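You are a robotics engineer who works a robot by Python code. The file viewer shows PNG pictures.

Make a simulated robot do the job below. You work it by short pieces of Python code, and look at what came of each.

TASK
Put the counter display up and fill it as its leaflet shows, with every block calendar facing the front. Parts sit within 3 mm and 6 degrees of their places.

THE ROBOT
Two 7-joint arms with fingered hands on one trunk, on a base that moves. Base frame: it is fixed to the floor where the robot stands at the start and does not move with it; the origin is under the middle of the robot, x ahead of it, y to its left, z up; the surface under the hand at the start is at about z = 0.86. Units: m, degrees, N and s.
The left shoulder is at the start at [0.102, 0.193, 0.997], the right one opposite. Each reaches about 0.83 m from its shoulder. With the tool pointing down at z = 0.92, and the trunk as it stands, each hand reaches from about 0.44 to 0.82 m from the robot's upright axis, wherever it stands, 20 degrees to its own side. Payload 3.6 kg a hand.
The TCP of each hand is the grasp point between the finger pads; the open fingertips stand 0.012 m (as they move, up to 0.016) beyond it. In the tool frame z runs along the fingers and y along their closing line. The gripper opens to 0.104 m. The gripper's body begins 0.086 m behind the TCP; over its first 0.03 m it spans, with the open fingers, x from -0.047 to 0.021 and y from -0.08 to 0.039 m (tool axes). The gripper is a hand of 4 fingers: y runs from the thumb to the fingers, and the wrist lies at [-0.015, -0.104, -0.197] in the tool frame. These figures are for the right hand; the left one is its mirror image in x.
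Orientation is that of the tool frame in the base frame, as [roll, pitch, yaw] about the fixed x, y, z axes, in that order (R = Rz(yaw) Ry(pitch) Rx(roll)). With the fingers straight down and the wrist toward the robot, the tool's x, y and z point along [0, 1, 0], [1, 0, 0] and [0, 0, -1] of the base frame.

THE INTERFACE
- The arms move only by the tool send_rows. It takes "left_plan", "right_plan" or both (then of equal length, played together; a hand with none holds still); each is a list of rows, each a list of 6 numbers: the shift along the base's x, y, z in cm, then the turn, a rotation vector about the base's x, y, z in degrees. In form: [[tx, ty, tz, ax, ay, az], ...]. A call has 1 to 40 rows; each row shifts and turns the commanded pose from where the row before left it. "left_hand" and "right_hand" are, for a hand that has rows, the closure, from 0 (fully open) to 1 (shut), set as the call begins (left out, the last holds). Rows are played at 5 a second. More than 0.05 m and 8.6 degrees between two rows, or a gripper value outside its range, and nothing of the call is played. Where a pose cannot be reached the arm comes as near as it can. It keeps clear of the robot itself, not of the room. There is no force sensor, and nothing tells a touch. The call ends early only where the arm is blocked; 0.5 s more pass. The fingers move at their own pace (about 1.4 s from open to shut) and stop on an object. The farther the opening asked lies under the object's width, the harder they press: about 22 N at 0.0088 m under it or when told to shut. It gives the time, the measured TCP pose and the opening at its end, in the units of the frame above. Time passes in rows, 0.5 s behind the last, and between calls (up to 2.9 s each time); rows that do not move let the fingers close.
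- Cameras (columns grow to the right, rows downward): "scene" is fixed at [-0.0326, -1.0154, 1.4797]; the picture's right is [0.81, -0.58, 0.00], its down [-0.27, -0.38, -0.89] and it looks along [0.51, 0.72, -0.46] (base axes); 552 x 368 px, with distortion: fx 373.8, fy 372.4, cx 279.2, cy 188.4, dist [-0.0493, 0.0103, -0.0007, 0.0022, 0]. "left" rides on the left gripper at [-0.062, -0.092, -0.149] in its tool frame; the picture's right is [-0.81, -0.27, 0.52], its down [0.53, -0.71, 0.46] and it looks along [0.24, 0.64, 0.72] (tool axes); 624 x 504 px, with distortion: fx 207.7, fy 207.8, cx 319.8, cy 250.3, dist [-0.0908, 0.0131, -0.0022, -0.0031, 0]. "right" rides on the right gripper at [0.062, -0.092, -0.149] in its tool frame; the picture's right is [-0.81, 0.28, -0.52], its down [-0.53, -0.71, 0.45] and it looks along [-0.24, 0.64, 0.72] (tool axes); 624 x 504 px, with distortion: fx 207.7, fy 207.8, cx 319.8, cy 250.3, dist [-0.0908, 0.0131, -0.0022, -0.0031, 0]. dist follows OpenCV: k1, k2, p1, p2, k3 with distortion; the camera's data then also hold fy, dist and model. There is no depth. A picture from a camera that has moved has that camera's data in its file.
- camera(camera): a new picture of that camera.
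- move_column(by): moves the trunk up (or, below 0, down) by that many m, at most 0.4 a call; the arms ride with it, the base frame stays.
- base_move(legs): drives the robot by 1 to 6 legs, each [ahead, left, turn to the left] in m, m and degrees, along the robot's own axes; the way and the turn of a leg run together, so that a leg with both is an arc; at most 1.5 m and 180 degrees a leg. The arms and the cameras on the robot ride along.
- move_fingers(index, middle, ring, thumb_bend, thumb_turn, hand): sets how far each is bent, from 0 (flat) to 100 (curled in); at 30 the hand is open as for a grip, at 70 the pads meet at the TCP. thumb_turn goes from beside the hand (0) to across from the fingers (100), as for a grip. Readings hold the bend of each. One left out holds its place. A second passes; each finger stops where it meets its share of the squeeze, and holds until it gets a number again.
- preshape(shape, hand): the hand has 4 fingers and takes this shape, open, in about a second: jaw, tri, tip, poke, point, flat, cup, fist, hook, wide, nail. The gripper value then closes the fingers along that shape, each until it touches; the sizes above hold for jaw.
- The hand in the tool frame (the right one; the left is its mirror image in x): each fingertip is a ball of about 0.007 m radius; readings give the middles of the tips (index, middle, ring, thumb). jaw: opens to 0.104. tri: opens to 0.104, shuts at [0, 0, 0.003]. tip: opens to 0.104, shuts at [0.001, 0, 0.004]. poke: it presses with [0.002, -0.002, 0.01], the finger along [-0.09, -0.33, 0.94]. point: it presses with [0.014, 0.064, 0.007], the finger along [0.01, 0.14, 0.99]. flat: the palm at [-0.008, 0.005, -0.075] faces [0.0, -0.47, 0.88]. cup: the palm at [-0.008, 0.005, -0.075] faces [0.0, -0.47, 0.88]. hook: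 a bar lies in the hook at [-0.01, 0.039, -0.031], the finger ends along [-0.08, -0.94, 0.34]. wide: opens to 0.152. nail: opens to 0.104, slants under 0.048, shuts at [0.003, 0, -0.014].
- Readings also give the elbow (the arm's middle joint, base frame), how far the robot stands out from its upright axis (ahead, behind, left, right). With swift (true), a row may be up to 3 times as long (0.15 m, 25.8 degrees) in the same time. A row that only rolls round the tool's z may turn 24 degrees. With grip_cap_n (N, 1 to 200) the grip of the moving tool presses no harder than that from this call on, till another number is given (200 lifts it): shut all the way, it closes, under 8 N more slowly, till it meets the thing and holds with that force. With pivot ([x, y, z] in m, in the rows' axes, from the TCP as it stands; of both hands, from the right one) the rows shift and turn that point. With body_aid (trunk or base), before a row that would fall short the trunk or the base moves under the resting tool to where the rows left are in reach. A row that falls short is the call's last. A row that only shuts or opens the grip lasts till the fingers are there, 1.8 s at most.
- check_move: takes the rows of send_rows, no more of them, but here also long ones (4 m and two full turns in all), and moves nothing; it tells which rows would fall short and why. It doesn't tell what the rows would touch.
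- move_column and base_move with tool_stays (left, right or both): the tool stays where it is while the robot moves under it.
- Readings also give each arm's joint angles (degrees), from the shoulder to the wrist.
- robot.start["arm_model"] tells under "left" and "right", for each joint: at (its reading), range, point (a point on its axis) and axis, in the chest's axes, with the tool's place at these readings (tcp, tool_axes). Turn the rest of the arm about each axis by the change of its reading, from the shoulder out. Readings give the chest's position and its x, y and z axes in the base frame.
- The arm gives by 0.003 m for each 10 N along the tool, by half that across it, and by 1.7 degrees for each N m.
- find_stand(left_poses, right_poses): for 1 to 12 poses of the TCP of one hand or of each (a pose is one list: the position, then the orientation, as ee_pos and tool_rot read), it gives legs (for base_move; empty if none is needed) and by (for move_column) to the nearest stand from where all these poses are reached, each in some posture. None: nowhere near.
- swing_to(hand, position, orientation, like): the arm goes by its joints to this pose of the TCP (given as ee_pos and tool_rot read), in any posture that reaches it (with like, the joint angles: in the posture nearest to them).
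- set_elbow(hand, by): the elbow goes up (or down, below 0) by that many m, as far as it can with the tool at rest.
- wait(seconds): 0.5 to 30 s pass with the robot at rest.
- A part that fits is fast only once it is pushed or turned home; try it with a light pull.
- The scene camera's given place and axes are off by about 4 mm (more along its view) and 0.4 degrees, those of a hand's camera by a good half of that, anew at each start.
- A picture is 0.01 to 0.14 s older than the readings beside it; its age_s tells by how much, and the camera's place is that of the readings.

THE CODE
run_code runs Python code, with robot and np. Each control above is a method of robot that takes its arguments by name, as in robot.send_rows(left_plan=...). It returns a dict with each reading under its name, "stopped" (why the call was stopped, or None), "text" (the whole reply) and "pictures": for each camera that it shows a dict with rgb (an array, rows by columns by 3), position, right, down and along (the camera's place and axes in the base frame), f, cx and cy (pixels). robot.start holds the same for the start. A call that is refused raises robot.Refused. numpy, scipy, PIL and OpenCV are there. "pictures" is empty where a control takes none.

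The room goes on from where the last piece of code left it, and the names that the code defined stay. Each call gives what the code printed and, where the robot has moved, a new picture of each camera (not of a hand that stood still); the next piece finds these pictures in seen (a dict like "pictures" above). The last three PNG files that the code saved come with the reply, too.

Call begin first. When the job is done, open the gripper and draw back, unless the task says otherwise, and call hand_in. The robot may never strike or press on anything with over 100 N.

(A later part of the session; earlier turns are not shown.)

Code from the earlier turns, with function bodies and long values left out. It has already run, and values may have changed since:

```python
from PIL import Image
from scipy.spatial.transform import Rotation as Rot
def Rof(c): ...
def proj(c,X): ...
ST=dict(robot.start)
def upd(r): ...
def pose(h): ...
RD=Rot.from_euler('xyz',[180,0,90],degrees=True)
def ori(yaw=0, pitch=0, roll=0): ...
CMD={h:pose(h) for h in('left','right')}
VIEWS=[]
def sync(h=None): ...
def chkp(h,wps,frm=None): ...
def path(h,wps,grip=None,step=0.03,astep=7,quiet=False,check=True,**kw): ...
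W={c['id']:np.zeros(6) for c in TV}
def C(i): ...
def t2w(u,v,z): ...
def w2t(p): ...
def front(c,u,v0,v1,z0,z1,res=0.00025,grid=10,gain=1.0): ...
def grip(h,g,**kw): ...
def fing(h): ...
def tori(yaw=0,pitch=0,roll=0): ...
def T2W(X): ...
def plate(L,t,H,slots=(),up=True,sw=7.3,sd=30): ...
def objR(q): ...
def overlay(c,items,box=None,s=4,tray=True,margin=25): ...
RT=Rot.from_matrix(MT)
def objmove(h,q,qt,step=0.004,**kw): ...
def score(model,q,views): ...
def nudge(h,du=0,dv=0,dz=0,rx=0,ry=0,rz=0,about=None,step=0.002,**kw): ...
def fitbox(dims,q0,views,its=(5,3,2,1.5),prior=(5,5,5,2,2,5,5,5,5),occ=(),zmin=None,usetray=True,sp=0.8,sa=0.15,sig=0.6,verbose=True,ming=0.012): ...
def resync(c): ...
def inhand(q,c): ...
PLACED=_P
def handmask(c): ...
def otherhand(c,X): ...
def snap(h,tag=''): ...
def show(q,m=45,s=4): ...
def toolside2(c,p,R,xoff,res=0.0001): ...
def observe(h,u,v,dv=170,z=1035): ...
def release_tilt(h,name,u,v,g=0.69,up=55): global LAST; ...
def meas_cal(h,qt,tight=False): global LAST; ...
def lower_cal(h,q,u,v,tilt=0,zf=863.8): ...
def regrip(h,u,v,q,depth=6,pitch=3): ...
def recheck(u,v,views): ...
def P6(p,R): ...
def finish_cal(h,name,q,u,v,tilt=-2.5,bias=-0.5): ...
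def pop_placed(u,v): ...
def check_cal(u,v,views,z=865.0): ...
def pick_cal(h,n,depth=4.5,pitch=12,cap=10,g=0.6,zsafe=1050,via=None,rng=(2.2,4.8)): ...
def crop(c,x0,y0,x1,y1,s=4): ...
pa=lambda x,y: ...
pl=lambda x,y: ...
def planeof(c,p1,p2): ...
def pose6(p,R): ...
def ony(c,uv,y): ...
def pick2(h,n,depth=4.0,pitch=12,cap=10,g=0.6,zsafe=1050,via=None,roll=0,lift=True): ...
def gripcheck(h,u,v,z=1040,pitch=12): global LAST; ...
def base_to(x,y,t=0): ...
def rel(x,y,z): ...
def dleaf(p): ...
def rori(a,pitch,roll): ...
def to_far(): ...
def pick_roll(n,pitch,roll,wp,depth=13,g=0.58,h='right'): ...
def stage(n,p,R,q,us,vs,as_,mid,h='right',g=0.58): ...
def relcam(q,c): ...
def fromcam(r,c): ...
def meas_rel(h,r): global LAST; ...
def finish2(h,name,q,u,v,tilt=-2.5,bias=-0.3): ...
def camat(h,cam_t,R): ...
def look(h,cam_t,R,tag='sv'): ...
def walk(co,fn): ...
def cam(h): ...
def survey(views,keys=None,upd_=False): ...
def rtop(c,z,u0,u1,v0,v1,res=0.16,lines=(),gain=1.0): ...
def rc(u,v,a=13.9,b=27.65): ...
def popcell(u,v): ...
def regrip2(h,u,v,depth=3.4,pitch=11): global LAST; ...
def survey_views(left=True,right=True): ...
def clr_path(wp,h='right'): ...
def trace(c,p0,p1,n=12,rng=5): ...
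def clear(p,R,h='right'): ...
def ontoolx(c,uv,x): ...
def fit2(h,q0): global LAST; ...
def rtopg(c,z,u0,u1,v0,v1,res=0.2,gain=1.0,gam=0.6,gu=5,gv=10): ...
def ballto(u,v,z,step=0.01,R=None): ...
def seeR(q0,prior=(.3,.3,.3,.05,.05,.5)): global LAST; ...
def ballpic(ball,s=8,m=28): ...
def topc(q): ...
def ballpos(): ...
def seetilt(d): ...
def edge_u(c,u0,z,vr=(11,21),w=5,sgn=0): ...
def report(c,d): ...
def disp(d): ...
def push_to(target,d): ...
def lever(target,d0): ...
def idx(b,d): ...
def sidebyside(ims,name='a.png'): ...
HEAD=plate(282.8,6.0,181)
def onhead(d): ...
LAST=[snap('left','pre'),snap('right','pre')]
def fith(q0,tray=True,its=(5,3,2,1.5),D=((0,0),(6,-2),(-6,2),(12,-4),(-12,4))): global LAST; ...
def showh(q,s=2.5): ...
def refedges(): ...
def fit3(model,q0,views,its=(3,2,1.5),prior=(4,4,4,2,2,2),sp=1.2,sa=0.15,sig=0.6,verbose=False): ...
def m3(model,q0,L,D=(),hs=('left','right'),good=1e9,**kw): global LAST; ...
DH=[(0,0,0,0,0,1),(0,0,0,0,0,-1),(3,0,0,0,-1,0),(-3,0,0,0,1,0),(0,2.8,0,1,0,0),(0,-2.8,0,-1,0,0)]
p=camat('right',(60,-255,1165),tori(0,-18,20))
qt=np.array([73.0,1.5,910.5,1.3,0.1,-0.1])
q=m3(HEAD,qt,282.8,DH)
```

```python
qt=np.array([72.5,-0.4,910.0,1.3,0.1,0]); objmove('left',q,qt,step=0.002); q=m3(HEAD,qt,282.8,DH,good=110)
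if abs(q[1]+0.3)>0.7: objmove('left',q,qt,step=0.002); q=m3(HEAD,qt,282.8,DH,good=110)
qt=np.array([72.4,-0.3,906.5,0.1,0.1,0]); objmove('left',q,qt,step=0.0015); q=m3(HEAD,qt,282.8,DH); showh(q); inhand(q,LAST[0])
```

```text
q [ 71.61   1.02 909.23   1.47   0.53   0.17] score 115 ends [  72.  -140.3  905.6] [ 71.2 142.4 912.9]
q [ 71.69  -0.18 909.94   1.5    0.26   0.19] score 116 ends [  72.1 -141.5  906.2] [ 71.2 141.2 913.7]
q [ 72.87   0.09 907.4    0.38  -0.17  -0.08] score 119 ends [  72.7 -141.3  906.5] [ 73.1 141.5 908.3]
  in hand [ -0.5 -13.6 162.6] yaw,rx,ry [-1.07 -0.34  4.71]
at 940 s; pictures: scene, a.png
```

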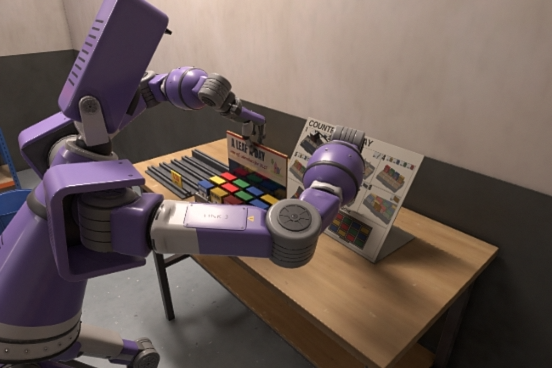

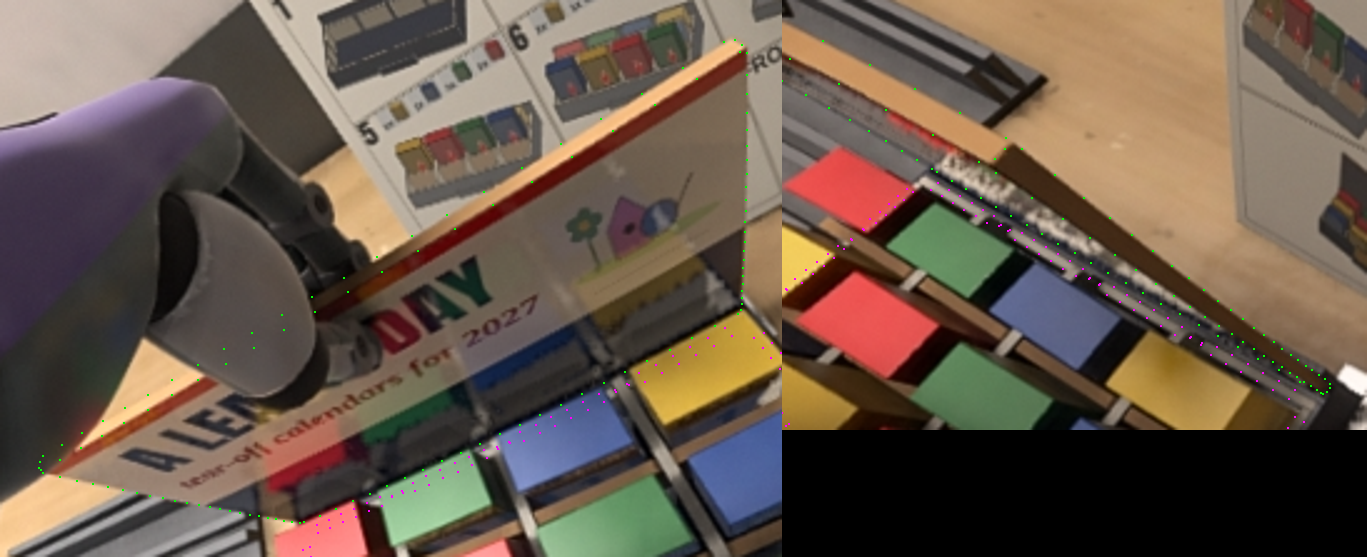

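```python
def desc3(h,model,q,u,v,zf,L,dz=5,n=12,D=DH,good=105):
    for i in range(n):
        if q[2]<zf+0.6 and abs(q[3])<0.3: break
        z=max(zf-0.3,q[2]-(dz if abs(q[3])<0.8 else 2.5)); vb=np.clip(-q[3]*0.5,-0.6,0.6)
        qt=np.array([u,v+vb,z,0,0,0.]); objmove(h,q,qt,step=0.002); q=m3(model,qt,L,D,good=good)
        if score(model,q,LAST)<good*0.7 or abs(q[3])>1.6 or q[2]-z>3.0: print('stop'); break
    inhand(q,LAST[0]); return q
q=desc3('left',HEAD,q,72.0,0,865,282.8,dz=4,n=3); showh(q)
```

```text
q [ 72.78  -0.17 903.1   -0.19  -0.1   -0.13] score 110 ends [  72.5 -141.6  903.6] [ 73.1 141.2 902.6]
q [ 72.04  -0.14 898.97  -0.07  -0.13  -0.09] score 105 ends [  71.8 -141.5  899.1] [ 72.3 141.3 898.8]
q [ 73.54  -0.14 896.96  -0.2   -0.6   -0.22] score 105 ends [  73.  -141.5  897.5] [ 74.1 141.3 896.5]
  in hand [ -0.7 -12.  162.5] yaw,rx,ry [-1.53 -0.46  4.08]
at 943 s; pictures: scene, left, a.png
```

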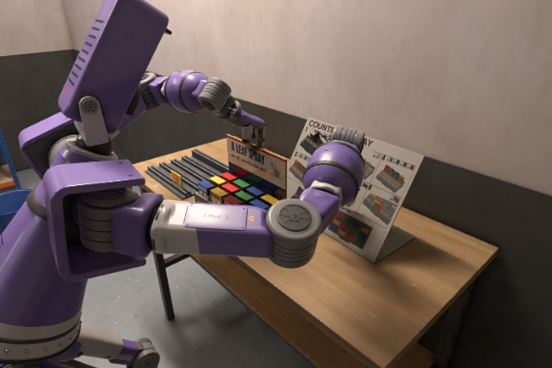

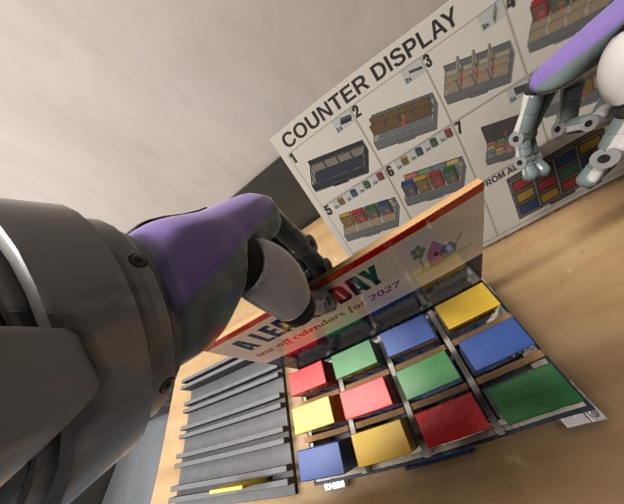

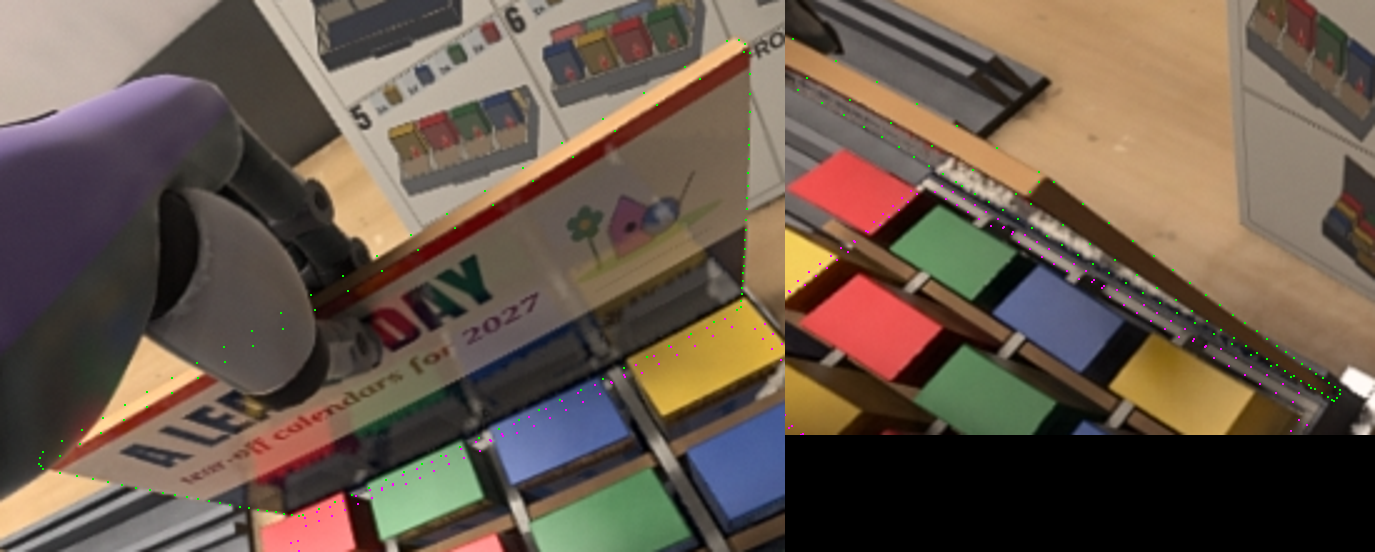

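```python
def desc4(h,model,q,u,v,zf,L,H,dz=6,n=12,D=DH,good=100):
    for i in range(n):
        if q[2]<zf+0.6 and abs(q[3])<0.3: break
        z=max(zf-0.5,q[2]-(dz if abs(q[3])<0.6 else 2.5)); t=q[:3]+objR(q)@[0,0,H]
        vb=np.clip(-q[3]*0.5,-0.5,0.5)
        nudge(h,du=0.7*(u-t[0]),dv=0.7*(v+vb-t[1]),dz=z-q[2],rx=-0.7*q[3],about=t,step=0.002)
        q=m3(model,np.array([u,v,z,0,0,0.]),L,D,good=good,prior=(1,1,4,1,1,0.4))
        if score(model,q,LAST)<good*0.7 or abs(q[3])>1.6 or q[2]-z>3.0: print('stop'); break
    inhand(q,LAST[0]); return q
q=desc4('left',HEAD,q,72.0,0,865,282.8,181,n=7); showh(q)
```

```text
q [ 72.7   -0.13 889.87  -0.27  -0.34  -0.2 ] score 104 ends [  72.2 -141.5  890.5] [ 73.2 141.3 889.2]
q [ 71.7   -0.17 883.97   0.01   0.18  -0.28] score 104 ends [  71.  -141.6  884. ] [ 72.4 141.2 884. ]
q [ 71.78  -0.   877.78  -0.07   0.11  -0.18] score 104 ends [  71.3 -141.4  877.9] [ 72.2 141.4 877.6]
q [ 72.47   0.15 871.86   0.01  -0.46  -0.23] score 102 ends [  71.9 -141.2  871.8] [ 73.  141.6 871.9]
q [ 72.3    0.62 866.08   0.17   0.05  -0.04] score 101 ends [  72.2 -140.8  865.7] [ 72.4 142.  866.5]
q [ 72.27   0.32 865.19   0.21  -0.02  -0.07] score 100 ends [  72.1 -141.1  864.7] [ 72.4 141.7 865.7]
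  in hand [ -0.6 -13.  162.5] yaw,rx,ry [-1.48 -0.41  4.36]
at 950 s; pictures: scene, left, a.png
```

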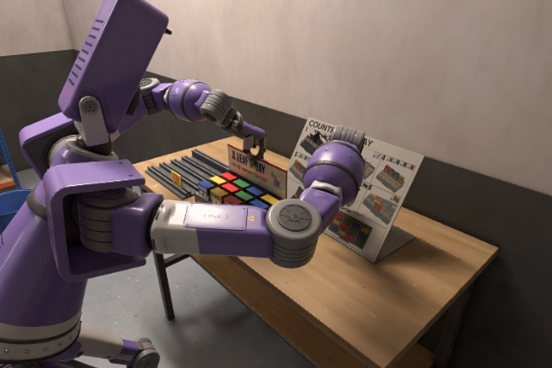

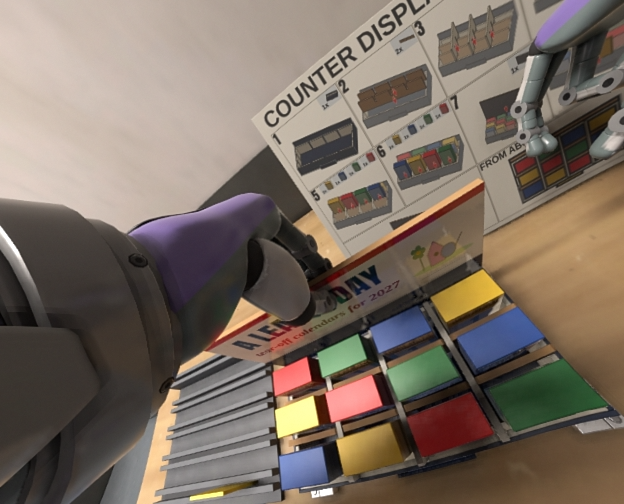

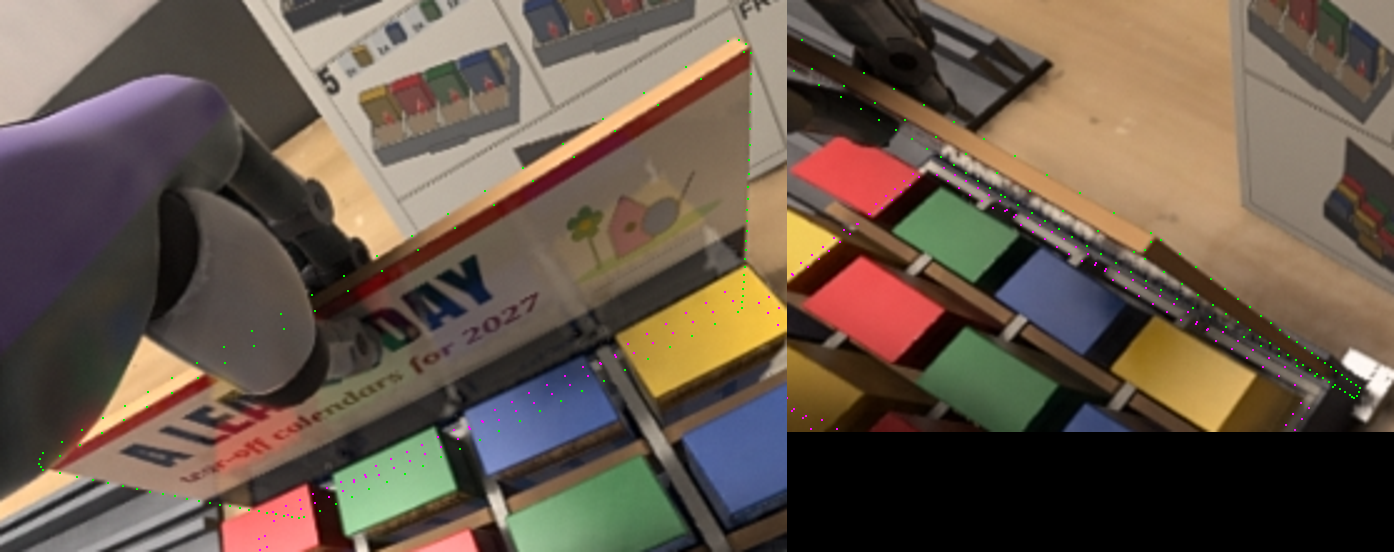

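```python
nudge('left',dz=-1.0,step=0.001); q=m3(HEAD,q,282.8,DH,good=95,prior=(1,1,4,1,1,0.4))
grip('left',0.78); fing('left')
path('left',[(CMD['left'][0]+[0,0,0.035],None,0.005),(CMD['left'][0]+[0,0,0.06],None,0.012)],quiet=True)
DH2=[(0,0,0,0,1,0),(0,0,0,0,-1,0),(-1,0,0,0,1.8,0),(1,0,0,0,-2.3,0)]
q=m3(HEAD,np.array([72,0,865,0,0,0.]),282.8,DH2,prior=(1,1,4,1,2,0.4)); showh(q); print('centre',np.round(q[:3]+objR(q)@[0,0,90.5],1))
```

```text
q [ 72.24   0.44 864.51   0.24  -0.05  -0.06] score 101 ends [  72.1 -141.   863.9] [ 72.4 141.8 865.1]
left tri w 0.0223 [61.0, 61.0, 96.0, 61.0, 100.0] [[-0.0088, 0.018, 0.0038], [0.0092, 0.018, 0.004], [0.0248, -0.0069, -0.0576], [-0.0001, -0.0196, 0.0033]]
q [ 72.24  -0.55 862.26  -0.17   0.18  -0.06] score 122 ends [  72.1 -141.9  862.7] [ 72.4 140.8 861.8]
centre [ 72.5  -0.3 952.8]
at 954 s; pictures: scene, left, a.png
```

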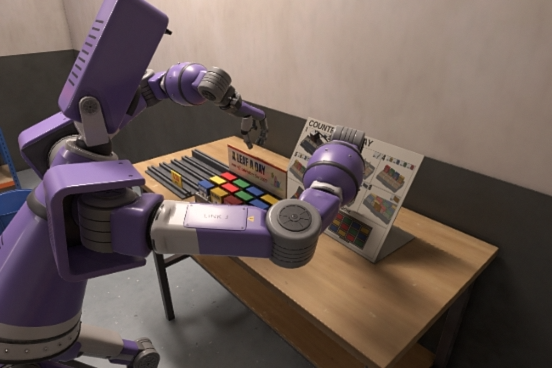

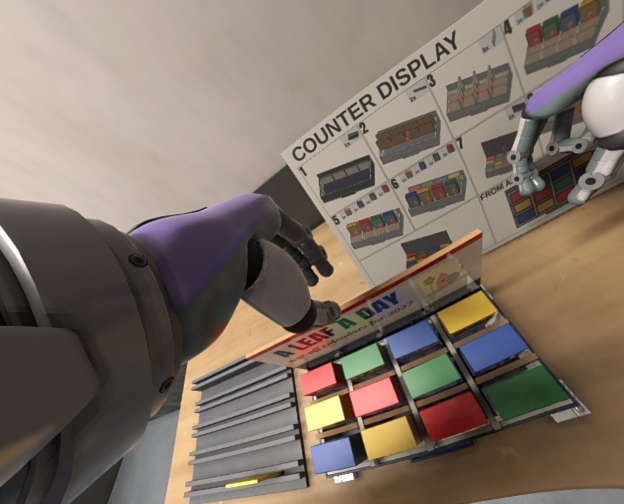

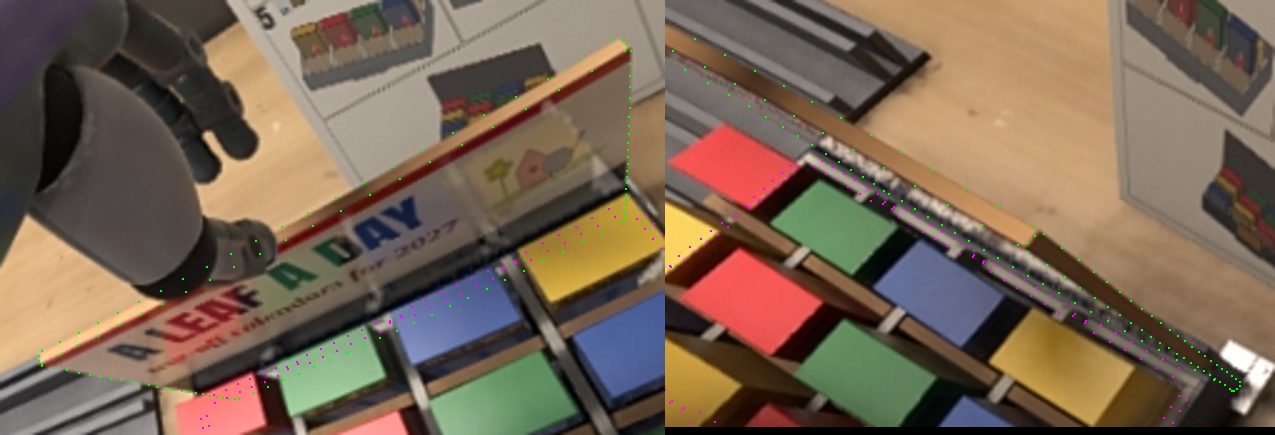

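```python
QH=q.copy(); EXTRA=[[[69,-141.5,864],[75.5,141.5,1044]]]
path('right',[(t2w(40,-270,1000),tori(0,0,15),0.02),(t2w(-20,-250,1030),ori(0,15,15),0.02)],quiet=True)
path('left',[(t2w(30,20,1100),None,0.015),(t2w(-20,100,1060),tori(0,10),0.02)],quiet=True)
base_to(-0.12,-0.08)
PV=[]
for h,cp,R in(('left',(-200,60,1080),tori(0,8,0)),('right',(-210,-70,1080),tori(0,8,0))):
    p=camat(h,cp,R); print(h,np.round(w2t(p)),chkp(h,[(p+[0,0,0.07],R),(p,R)])[:150])
```

```text
base [-0.1149, -0.0827, 0.0] L [ -92.  239. 1061.] R [ -92. -110. 1031.]
left [-88. 122. 945.] every row is in reach
right [ -98. -132.  945.] every row is in reach
at 961 s; pictures: scene, right, left
```

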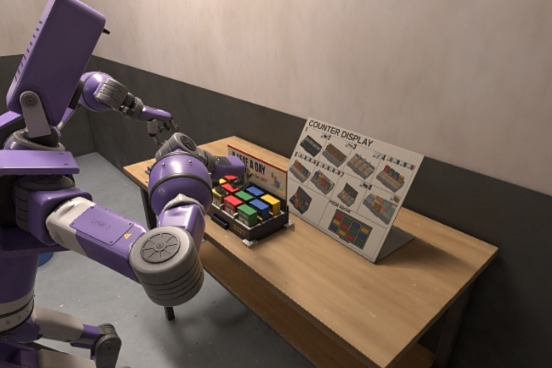

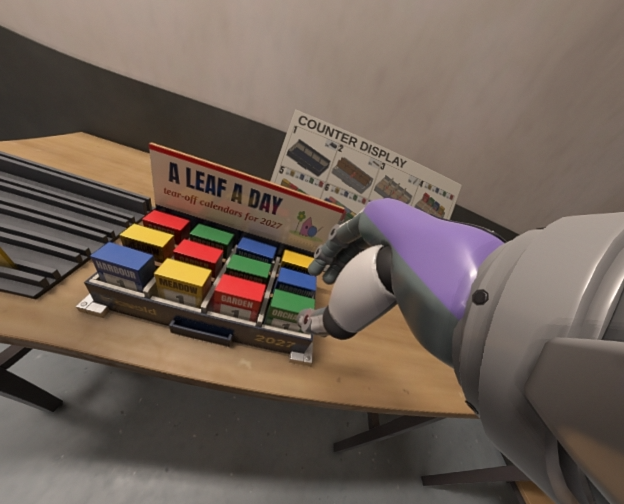

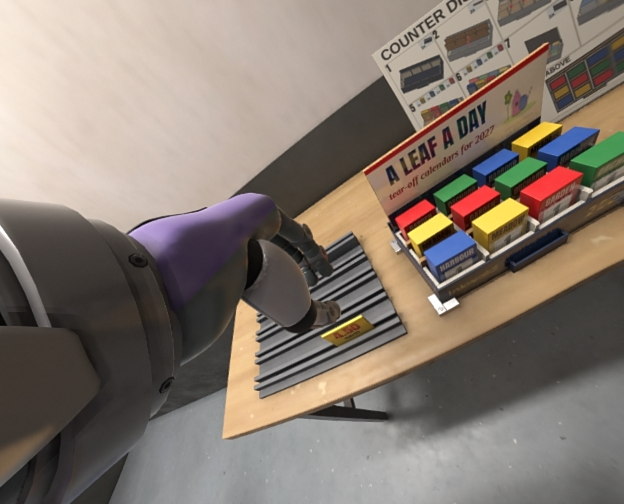

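```python
def goview(h,cp,R):
    p=camat(h,cp,R); t=w2t(p); assert t[0]<-120 or t[2]>985
    path(h,[(np.r_[p[:2],max(p[2],CMD[h][0][2])],R,0.03),(p,R,0.02)],quiet=True); return snap(h,'pk')
PV=[goview('right',(-235,-70,1065),tori(0,3,0))]
PV.append(goview('left',(-235,235,1065),tori(0,3,0)))
CV=[PV[-1]]
PV.append(goview('left',(-235,70,1065),tori(0,3,0)))
for c in PV: q_=fit3(HEAD,QH,[c],prior=(.5,.5,3,.3,.5,.2),verbose=True)
Image.fromarray(np.vstack([(255*(front(C(c),-76.3,-55,55,852,915,res=0.000125,grid=5)/255.)**0.6).astype(np.uint8) for c in(PV[0],PV[2])])).save('a.png')
Image.fromarray(front(C(CV[0]),-57.2,240,330,860,940,res=0.000125,grid=5)).save('b.png')
```

```text
Traceback (most recent call last):
  File "code190", line 5, in <module>
    PV.append(goview('left',(-235,235,1065),tori(0,3,0)))
              ~~~~~~^^^^^^^^^^^^^^^^^^^^^^^^^^^^^^^^^^^^
  File "code190", line 3, in goview
    path(h,[(np.r_[p[:2],max(p[2],CMD[h][0][2])],R,0.03),(p,R,0.02)],quiet=True); return snap(h,'pk')
    ~~~~^^^^^^^^^^^^^^^^^^^^^^^^^^^^^^^^^^^^^^^^^^^^^^^^^^^^^^^^^^^^^^^^^^^^^^^^
  File "code12", line 12, in path
    if not t.startswith('every'): raise Short(t)
                                  ^^^^^^^^^^^^^^
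Short: left hand would fall short: row 2, 3, 4, 5, 6, 7, 8, 9, 10 (row 2: joint 4 at its end (1 is at the shoulder); short by 0.011 m and 1.0 degrees; the last pose is in reach with the trunk moved by 0.1 m; with body_aid the robot looks for a place from which the rows are in reach)
at 963 s; pictures: scene, right
```

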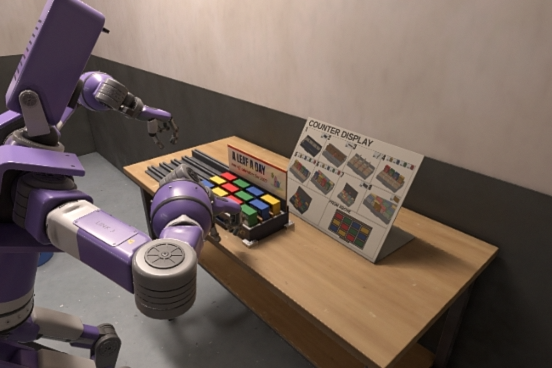

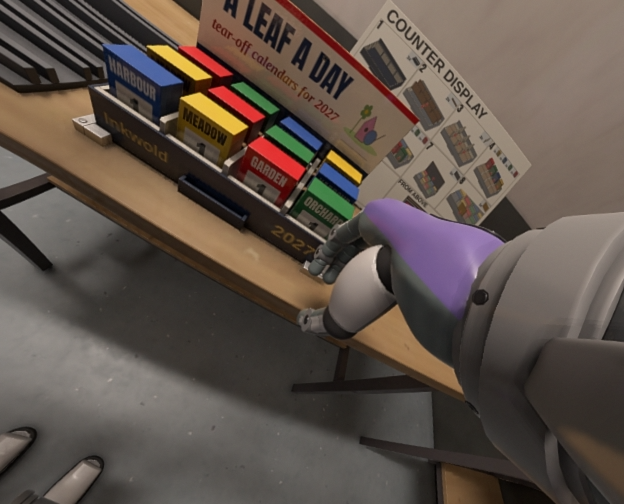

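```python
R=tori(0,3,0); p=camat('left',(-235,235,1065),R)
path('left',[(t2w(-95,297,1000),R,0.025),(t2w(-130,297,960),R,0.02),(p,R,0.02)],quiet=True); PV.append(snap('left','pk')); CV=[PV[-1]]
PV.append(goview('left',(-235,70,1065),tori(0,3,0)))
for c in PV: q_=fit3(HEAD,QH,[c],prior=(.5,.5,3,.3,.5,.2),verbose=True)
Image.fromarray(np.vstack([(255*(front(C(c),-76.3,-55,55,852,915,res=0.000125,grid=5)/255.)**0.6).astype(np.uint8) for c in(PV[0],PV[2])])).save('a.png')
Image.fromarray(front(C(CV[0]),-57.2,240,330,860,940,res=0.000125,grid=5)).save('b.png')
```

```text
Traceback (most recent call last):
  File "code191", line 2, in <module>
    path('left',[(t2w(-95,297,1000),R,0.025),(t2w(-130,297,960),R,0.02),(p,R,0.02)],quiet=True); PV.append(snap('left','pk')); CV=[PV[-1]]
    ~~~~^^^^^^^^^^^^^^^^^^^^^^^^^^^^^^^^^^^^^^^^^^^^^^^^^^^^^^^^^^^^^^^^^^^^^^^^^^^^^^^^^^^^^^^
  File "code12", line 12, in path
    if not t.startswith('every'): raise Short(t)
                                  ^^^^^^^^^^^^^^
Short: left hand would fall short: row 5, 6, 7, 8, 9 (row 5: joint 4 at its end (1 is at the shoulder); short by 0.005 m and 0.0 degrees; the last pose is in reach with the trunk moved by 0.1 m; with body_aid the robot looks for a place from which the rows are in reach)
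at 963 s; pictures: scene
```

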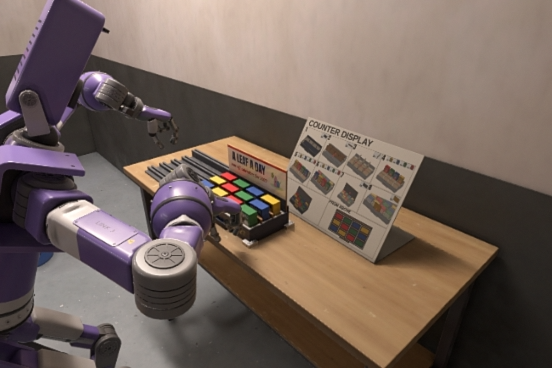

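```python
upd(robot.move_column(by=0.08)); sync(); print(np.round(w2t(pose('left')[0])),np.round(w2t(pose('right')[0])),ST['chest position'])
R=tori(0,3,0); p=camat('left',(-235,235,1065),R)
path('left',[(t2w(-95,297,1000),R,0.025),(t2w(-130,297,960),R,0.02),(p,R,0.02)],quiet=True); PV.append(snap('left','pk')); CV=[PV[-1]]
PV.append(goview('left',(-235,70,1065),tori(0,3,0)))
for c in PV: q_=fit3(HEAD,QH,[c],prior=(.5,.5,3,.3,.5,.2),verbose=True)
Image.fromarray(np.vstack([(255*(front(C(c),-76.3,-55,55,852,915,res=0.000125,grid=5)/255.)**0.6).astype(np.uint8) for c in(PV[0],PV[2])])).save('a.png')
Image.fromarray(front(C(CV[0]),-57.2,240,330,860,940,res=0.000125,grid=5)).save('b.png')
```

```text
[ -92.  239. 1139.] [-136. -132. 1000.] [-0.0791, -0.0812, 1.229]
q [ 72.25  -0.53 862.25  -0.19   0.19  -0.06] sd [0.5  0.42 3.   0.26 0.49 0.2 ] [(5, 45, 444, [-0.6, 0.1, 2.1, -0.1, 0.0, 0.2])]
q [ 72.24  -0.57 862.16  -0.18   0.19  -0.06] sd [0.5  0.45 0.8  0.2  0.46 0.2 ] [(9, 56, 273, [0.9, -1.1, 0.5, -0.0, -0.0, -0.0])]
q [ 72.29  -0.48 862.24  -0.21   0.26  -0.04] sd [0.49 0.48 3.   0.29 0.48 0.2 ] [(1, 46, 446, [-0.0, -0.7, -0.2, -0.0, 0.1, -0.0])]
at 969 s; pictures: scene, right, left, a.png, b.png
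```

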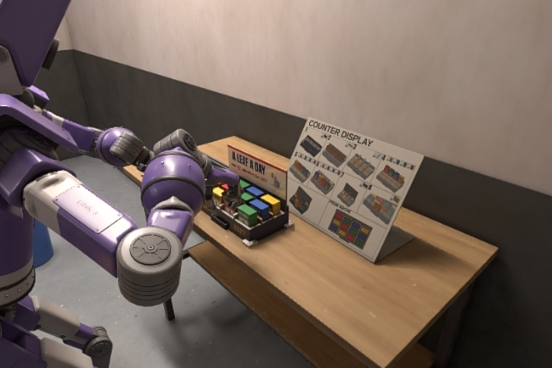

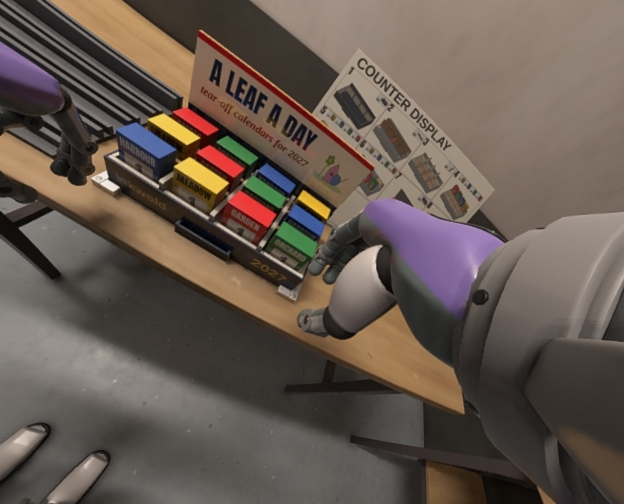

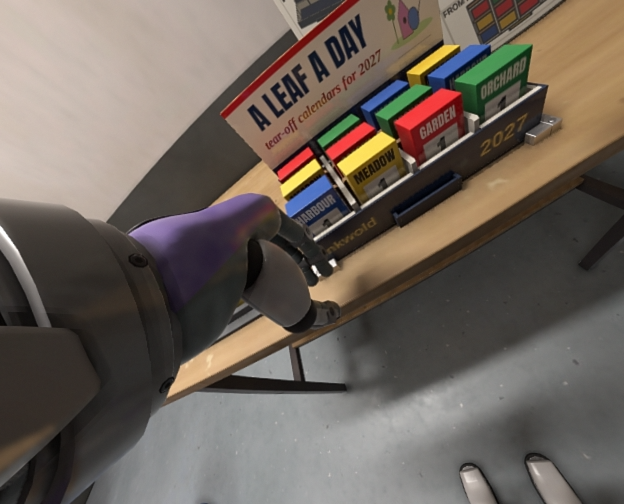

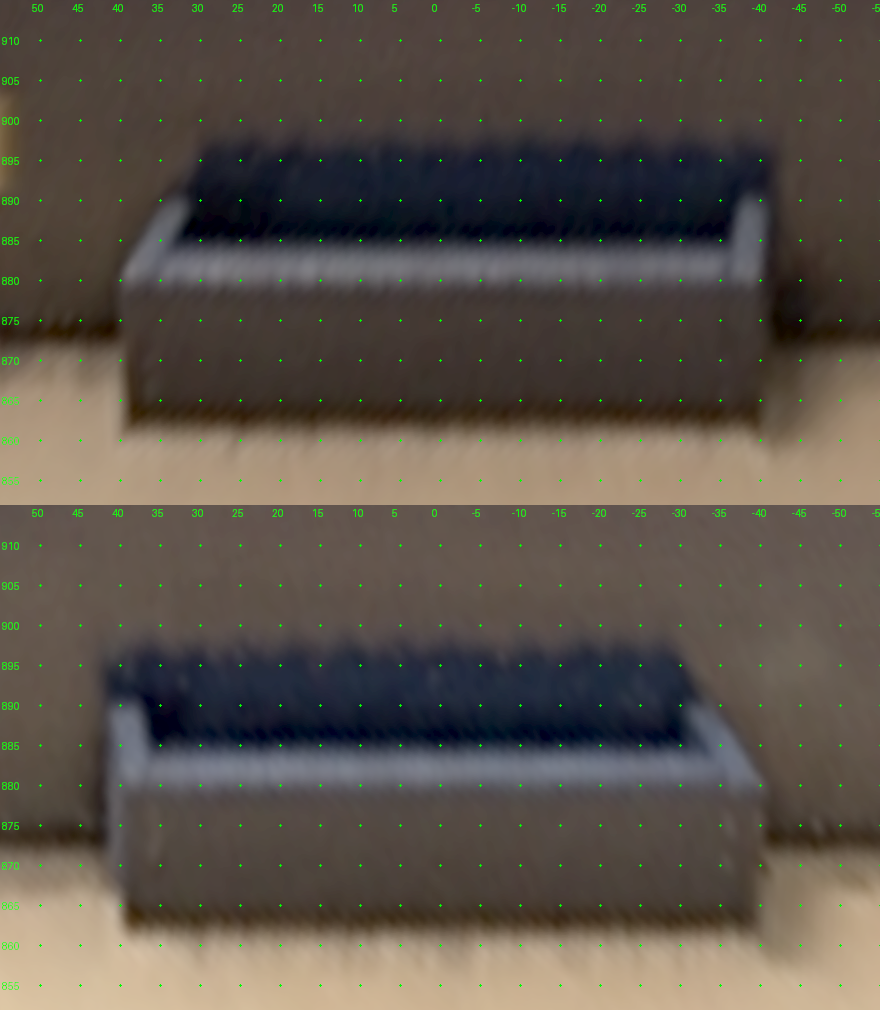

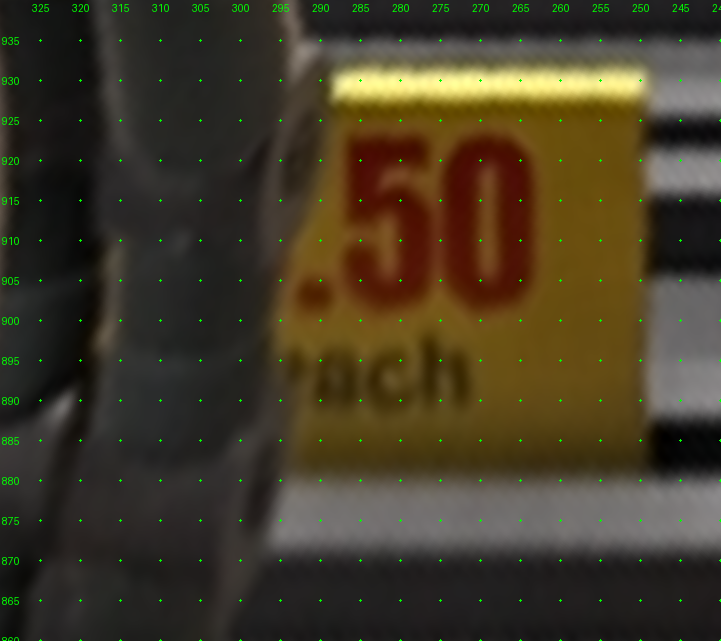

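```python
cand=[]
for c in VIEWS[330:]:
    if c['hand']=='scene': continue
    k_=C(c); X=T2W(np.array([[-55,250,928],[-55,320,928],[-55,250,885],[-55,320,885.]])); Y=(X-k_['position'])@Rof(k_).T
    if (Y[:,2]<0.05).any(): continue
    uv=proj(k_,X)
    if (uv<8).any() or (uv[:,0]>615).any() or (uv[:,1]>495).any(): continue
    if handmask(c)[uv[:,1].astype(int),uv[:,0].astype(int)].any() or otherhand(c,X).any(): continue
    cand.append((c['id'],tuple(np.round(w2t(k_['position'])/25).astype(int)*25),round(float(np.linalg.norm(uv[0]-uv[1])))))
seenp={}; 
for i,p,l in cand: seenp[p]=(i,l)
sel=sorted(seenp.items(),key=lambda x:-x[1][1])[:12]; print([(tuple(map(int,p)),i) for p,i in sel])
CVs=[VIEWS[i] for p,(i,l) in sel]; Wbak={c['id']:W.get(c['id'],np.zeros(6)).copy() for c in CVs}
CR=[[[-65.2,215,860],[-58.5,505,881]],[[-52,215,860],[-45,505,881]]]
res=[]
for ry in(-3,0,3):
    for c in CVs: W[c['id']]=Wbak[c['id']].copy()
    x=fitbox([4,70,61],[-55.2,284.7,867,0,ry,0],CVs,its=(3,2,1.5),prior=(1.5,3,0.3,0.5,3,1,0.6,2,2),occ=CR,zmin=886)
    res.append((score(plate(x[7],x[6],x[8]),x[:6],CVs),x)); print(res[-1][0])
xc=max(res,key=lambda r:r[0])[1]; Cm=plate(xc[7],xc[6],xc[8]); print('top centre',xc[:3]+objR(xc)@[0,0,xc[8]])
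sidebyside([overlay(c,[(Cm,xc[:6])],s=5,tray=False,margin=8) for c in CVs[:3]])
```

```text
[((-175, 175, 1075), (407, 102)), ((-175, 175, 1100), (405, 98)), ((-150, 175, 1100), (403, 91)), ((-75, 125, 1200), (564, 84)), ((-175, 175, 1125), (409, 83)), ((-50, 300, 1200), (556, 83)), ((-150, 175, 1150), (401, 82)), ((-150, 175, 1175), (399, 75)), ((-125, 50, 1075), (367, 47)), ((-175, 100, 1175), (444, 46)), ((-125, 50, 1100), (365, 45)), ((75, 75, 1150), (507, 45))]
x [-54.54 283.99 866.98   0.54  -3.11   0.42   3.53  70.01  60.11] sd [0.31 0.33 0.3  0.25 0.29 0.12 0.09 0.29 0.5 ] [(407, 41), (405, 40), (403, 39), (564, 37), (409, 38), (556, 29), (401, 45), (399, 41), (367, 51), (444, 44), (365, 51), (507, 56)] cost/n 0.08
410.1310221029458
x [-55.26 284.29 867.03   0.14   0.08  -0.01   3.82  68.77  62.17] sd [0.26 0.29 0.3  0.19 0.21 0.1  0.06 0.25 0.46] [(407, 53), (405, 51), (403, 51), (564, 50), (409, 49), (556, 33), (401, 54), (399, 48), (367, 54), (444, 54), (365, 53), (507, 54)] cost/n 0.05
621.0362632520446
x [-53.62 286.55 867.02  -0.02   0.46   0.02   0.04  73.79  61.96] sd [0.28 0.3  0.3  0.19 0.24 0.1  0.06 0.26 0.47] [(407, 55), (405, 51), (403, 53), (564, 46), (409, 52), (556, 32), (401, 56), (399, 54), (367, 56), (444, 54), (365, 53), (507, 54)] cost/n 0.07
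646.9831099104648
top centre [-53.1174 286.5689 928.9839]
at 969 s; pictures: a.png
```

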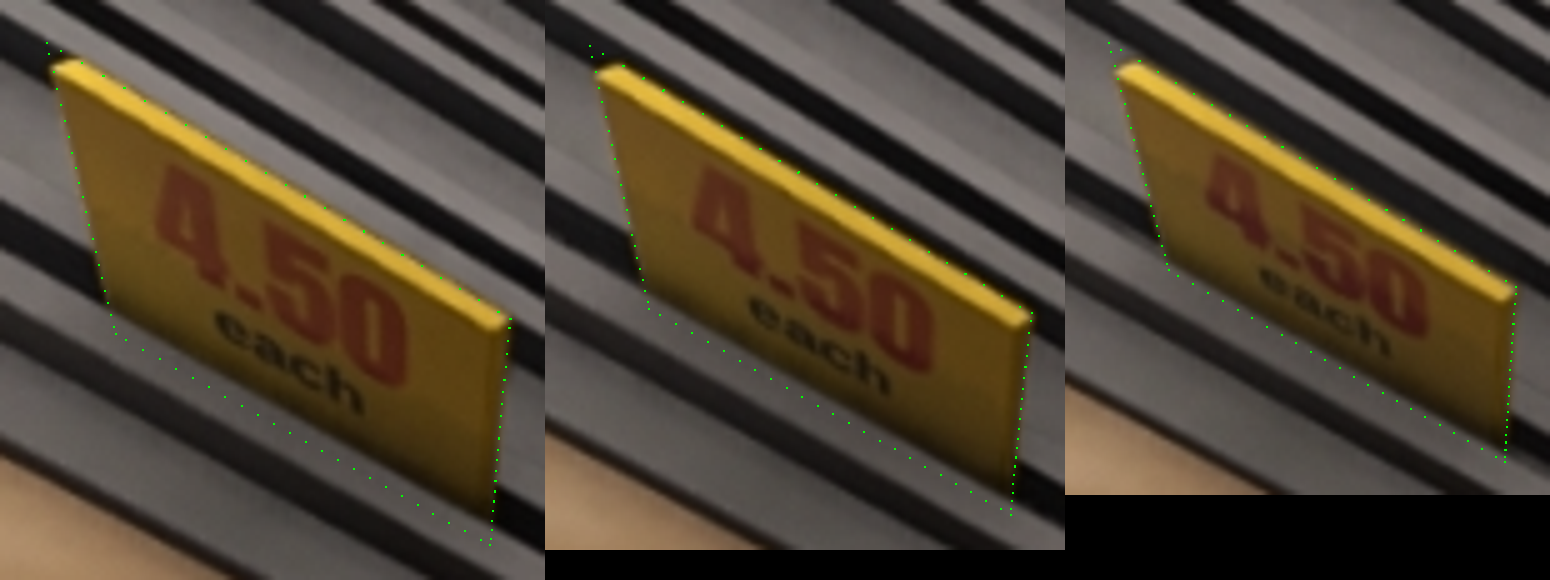

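```python
xc=res[1][1]; CARD=plate(69.5,4.0,61.5); qc=np.array([-55.26,284.3,867.2,0,0,0.])
def sori(pitch=35,yaw=0,roll=0): return RT*Rot.from_euler('z',yaw,degrees=True)*Rot.from_euler('x',roll,degrees=True)*Rot.from_euler('y',-pitch,degrees=True)*Rot.from_euler('z',-90,degrees=True)*RD
RS=sori(35); print(np.round(RT.inv().apply(RS.apply(np.eye(3))),2))
wp=[(t2w(-135,200,1000),tori(-20,3),0.025),(t2w(-70,284,985),RS,0.02)]
print(chkp('left',wp+[(t2w(-55,284,922),RS)]))
path('left',wp)
upd(robot.preshape(shape='tip',hand='left')); grip('left',0.2); upd(robot.wait(seconds=1)); fing('left')
observe('right',-75,260,dv=175,z=1010) if chkp('right',[(t2w(-77,85,1010),ori(0,15,15))]).startswith('every') else print('observer out of reach')
```

```text
[[ 0.82  0.    0.57]
 [-0.   -1.    0.  ]
 [ 0.57 -0.   -0.82]]
every row is in reach
left at [0.3444 0.146  0.9851] [179.6, -34.9, 6.7] err mm [ 1.7 -0.1  0.1] deg [-0.3  0.1 -0.1] w 0.0225 j [ 75  82 -63 126  84 -35 -54]
left tip w 0.0819 [38.0, 93.0, 95.0, 38.0, 98.0] [[-0.0001, 0.0477, 0.0043], [0.0092, -0.0032, -0.0478], [0.0249, -0.007, -0.0552], [-0.0003, -0.0504, 0.0032]]
at 978 s; pictures: scene, right, left
```

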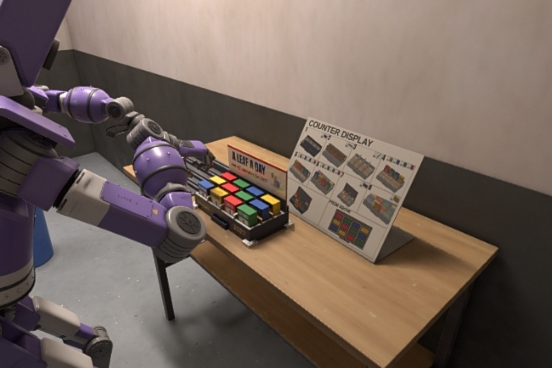

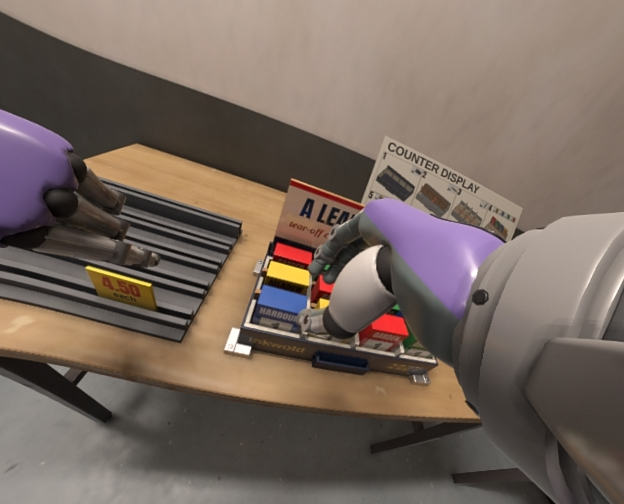

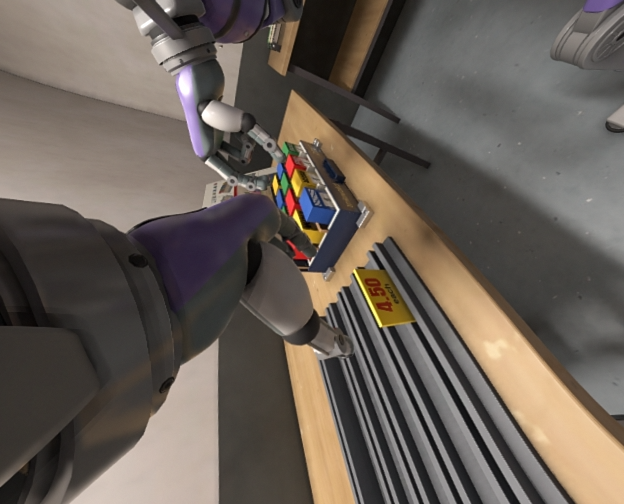

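```python
TIP=np.array([-0.0002,-0.0012,0.0037])
def cardball(q,d=5.5): return q[:3]+objR(q)@[0,0,61.5-d]
def tips(h='left'):
    c=LAST[0]; w=W[c['id']]; p=c['tcp']+w[:3]*1e-3; R=Rot.from_rotvec(w[3:],degrees=True)*c['Rt']; return [w2t(p+R.apply(ST[h+'_fingertips'][i])) for i in(0,3)]
def seecard(q0,prior,its=(3,2,1.5)):
    global LAST
    LAST=[snap(h,'cd') for h in('left','right')]; PLACED.extend(CR)
    try: q=fit3(CARD,q0,LAST,prior=prior,its=its,verbose=True)
    finally: del PLACED[-2:]
    return q
def showc(q,s=5,m=25): sidebyside([overlay(c,[(CARD,q)],s=s,margin=m,tray=False) for c in LAST])
pc=T2W(cardball(qc))-RS.apply(TIP)
path('left',[(pc+[0,0,0.022],RS,0.012)],quiet=True)
q=seecard(qc,(1,1,1,.3,.5,.3)); resync(LAST[0]); print(np.round(tips(),1))
qc=(qc+q)/2; qc[3:]=0; pc=T2W(cardball(qc))-RS.apply(TIP)
path('left',[(pc,RS,0.005)],quiet=True)
q=seecard(qc,(.3,.3,.3,.1,.2,.1)); print(np.round(tips(),1),np.round(cardball(qc),1)); showc(q)
```

```text
q [-55.32 284.77 866.58  -0.02  -0.04   0.08] sd [0.53 0.45 0.48 0.23 0.42 0.27] [(60, 53, 232, [-1.4, -1.5, 2.9, -0.0, 0.1, -0.1]), (15, 56, 112, [0.7, 0.8, -0.9, -0.1, -0.0, 0.1])]
[[-55.4 235.  949.3]
 [-55.9 333.1 949.5]]
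left at [0.3563 0.1476 0.9221] [-179.8, -35.2, 6.6] err mm [ 0.9  0.7 -3.9] deg [ 0.2 -0.2  0.1] w 0.0819 j [ 71  77 -69 119  77 -28 -56]
q [-55.32 284.59 866.82   0.    -0.02   0.  ] sd [0.28 0.28 0.26 0.1  0.19 0.1 ] [(32, 49, 219, [-0.1, -0.3, -0.1, 0.0, 0.0, 0.0]), (1, 56, 112, [0.9, 0.8, -0.8, -0.1, -0.0, 0.1])]
[[-53.9 236.  918.2]
 [-54.9 334.1 919.4]] [-55.3 284.5 922.9]
at 980 s; pictures: scene, left, a.png
```

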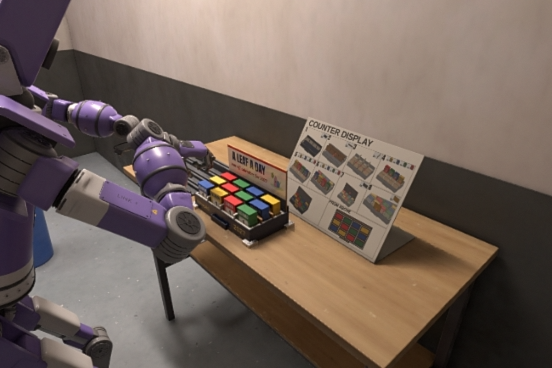

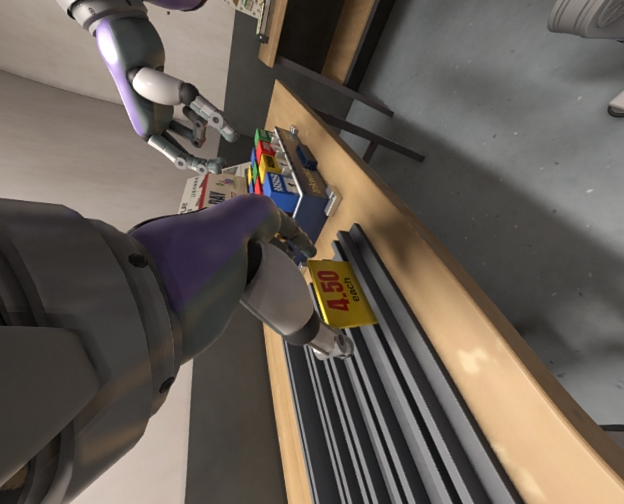

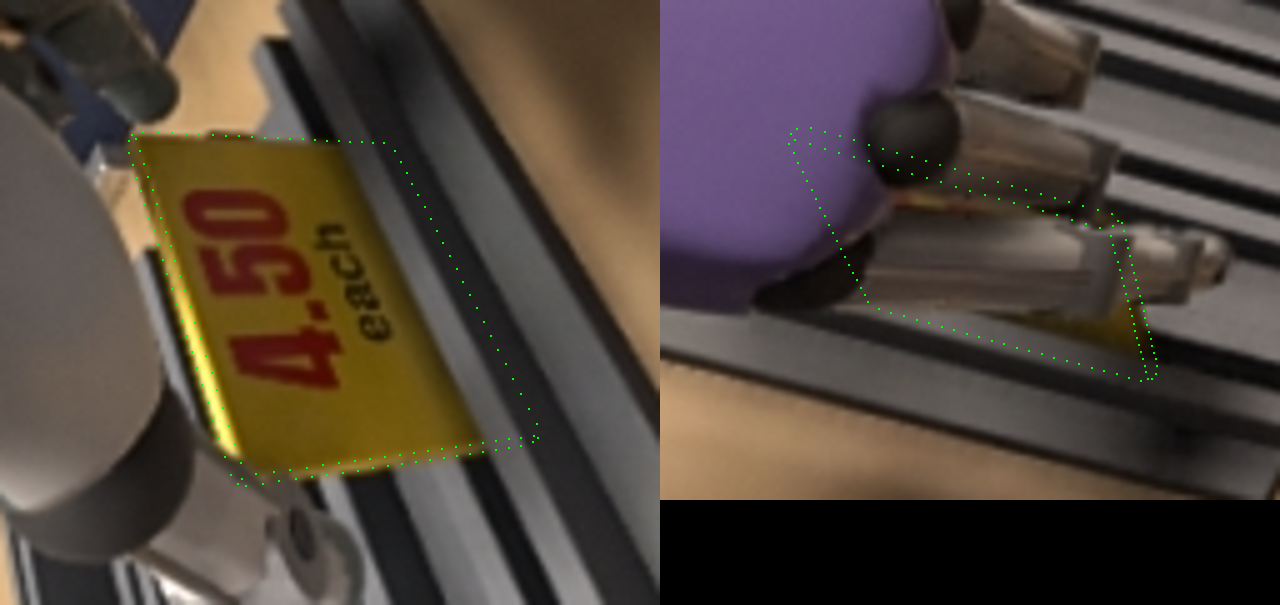

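```python
for i in range(3):
    t=np.mean(tips(),0); e=cardball(qc)-t
    if abs(e[0])<0.7 and abs(e[2])<1.3 and abs(e[1])<1.5: break
    nudge('left',du=0.8*e[0],dv=0.7*e[1],dz=0.8*e[2],step=0.0015); q=seecard(qc,(.3,.3,.3,.1,.2,.1)); print(np.round(tips(),1))
showc(q)
```

```text
left at [0.3567 0.1479 0.925 ] [-179.8, -35.2, 6.6] err mm [ 1.9  1.4 -4.3] deg [ 0.2 -0.2  0.1] w 0.0819 j [ 72  77 -69 119  78 -29 -56]
q [-55.25 284.61 866.99  -0.01   0.04   0.01] sd [0.27 0.27 0.28 0.1  0.2  0.1 ] [(34, 50, 217, [0.2, -0.0, 0.5, -0.0, 0.1, 0.1]), (3, 56, 112, [0.9, 0.8, -0.9, -0.1, -0.0, 0.1])]
[[-53.1 236.5 921.8]
 [-54.3 334.6 922.9]]
left at [0.3552 0.1468 0.9251] [-179.8, -35.2, 6.6] err mm [ 1.6  1.2 -4.6] deg [ 0.2 -0.2  0.1] w 0.0819 j [ 72  77 -69 120  77 -29 -56]
q [-55.31 284.63 866.84  -0.     0.     0.  ] sd [0.27 0.28 0.25 0.1  0.19 0.1 ] [(39, 50, 216, [1.1, -0.3, 0.2, 0.0, 0.1, 0.1]), (2, 56, 112, [0.9, 0.8, -0.9, -0.1, -0.0, 0.1])]
[[-53.8 235.2 921.6]
 [-55.  333.3 922.7]]
q [-55.3  284.6  866.84  -0.     0.01   0.01] sd [0.27 0.27 0.25 0.1  0.19 0.1 ] [(38, 49, 216, [-0.5, -0.4, -0.7, 0.1, 0.1, 0.0]), (2, 56, 112, [0.9, 0.8, -0.9, -0.1, -0.0, 0.1])]
[[-56.4 235.1 922.1]
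 [-57.4 333.2 923.4]]
at 982 s; pictures: scene, left, a.png
```

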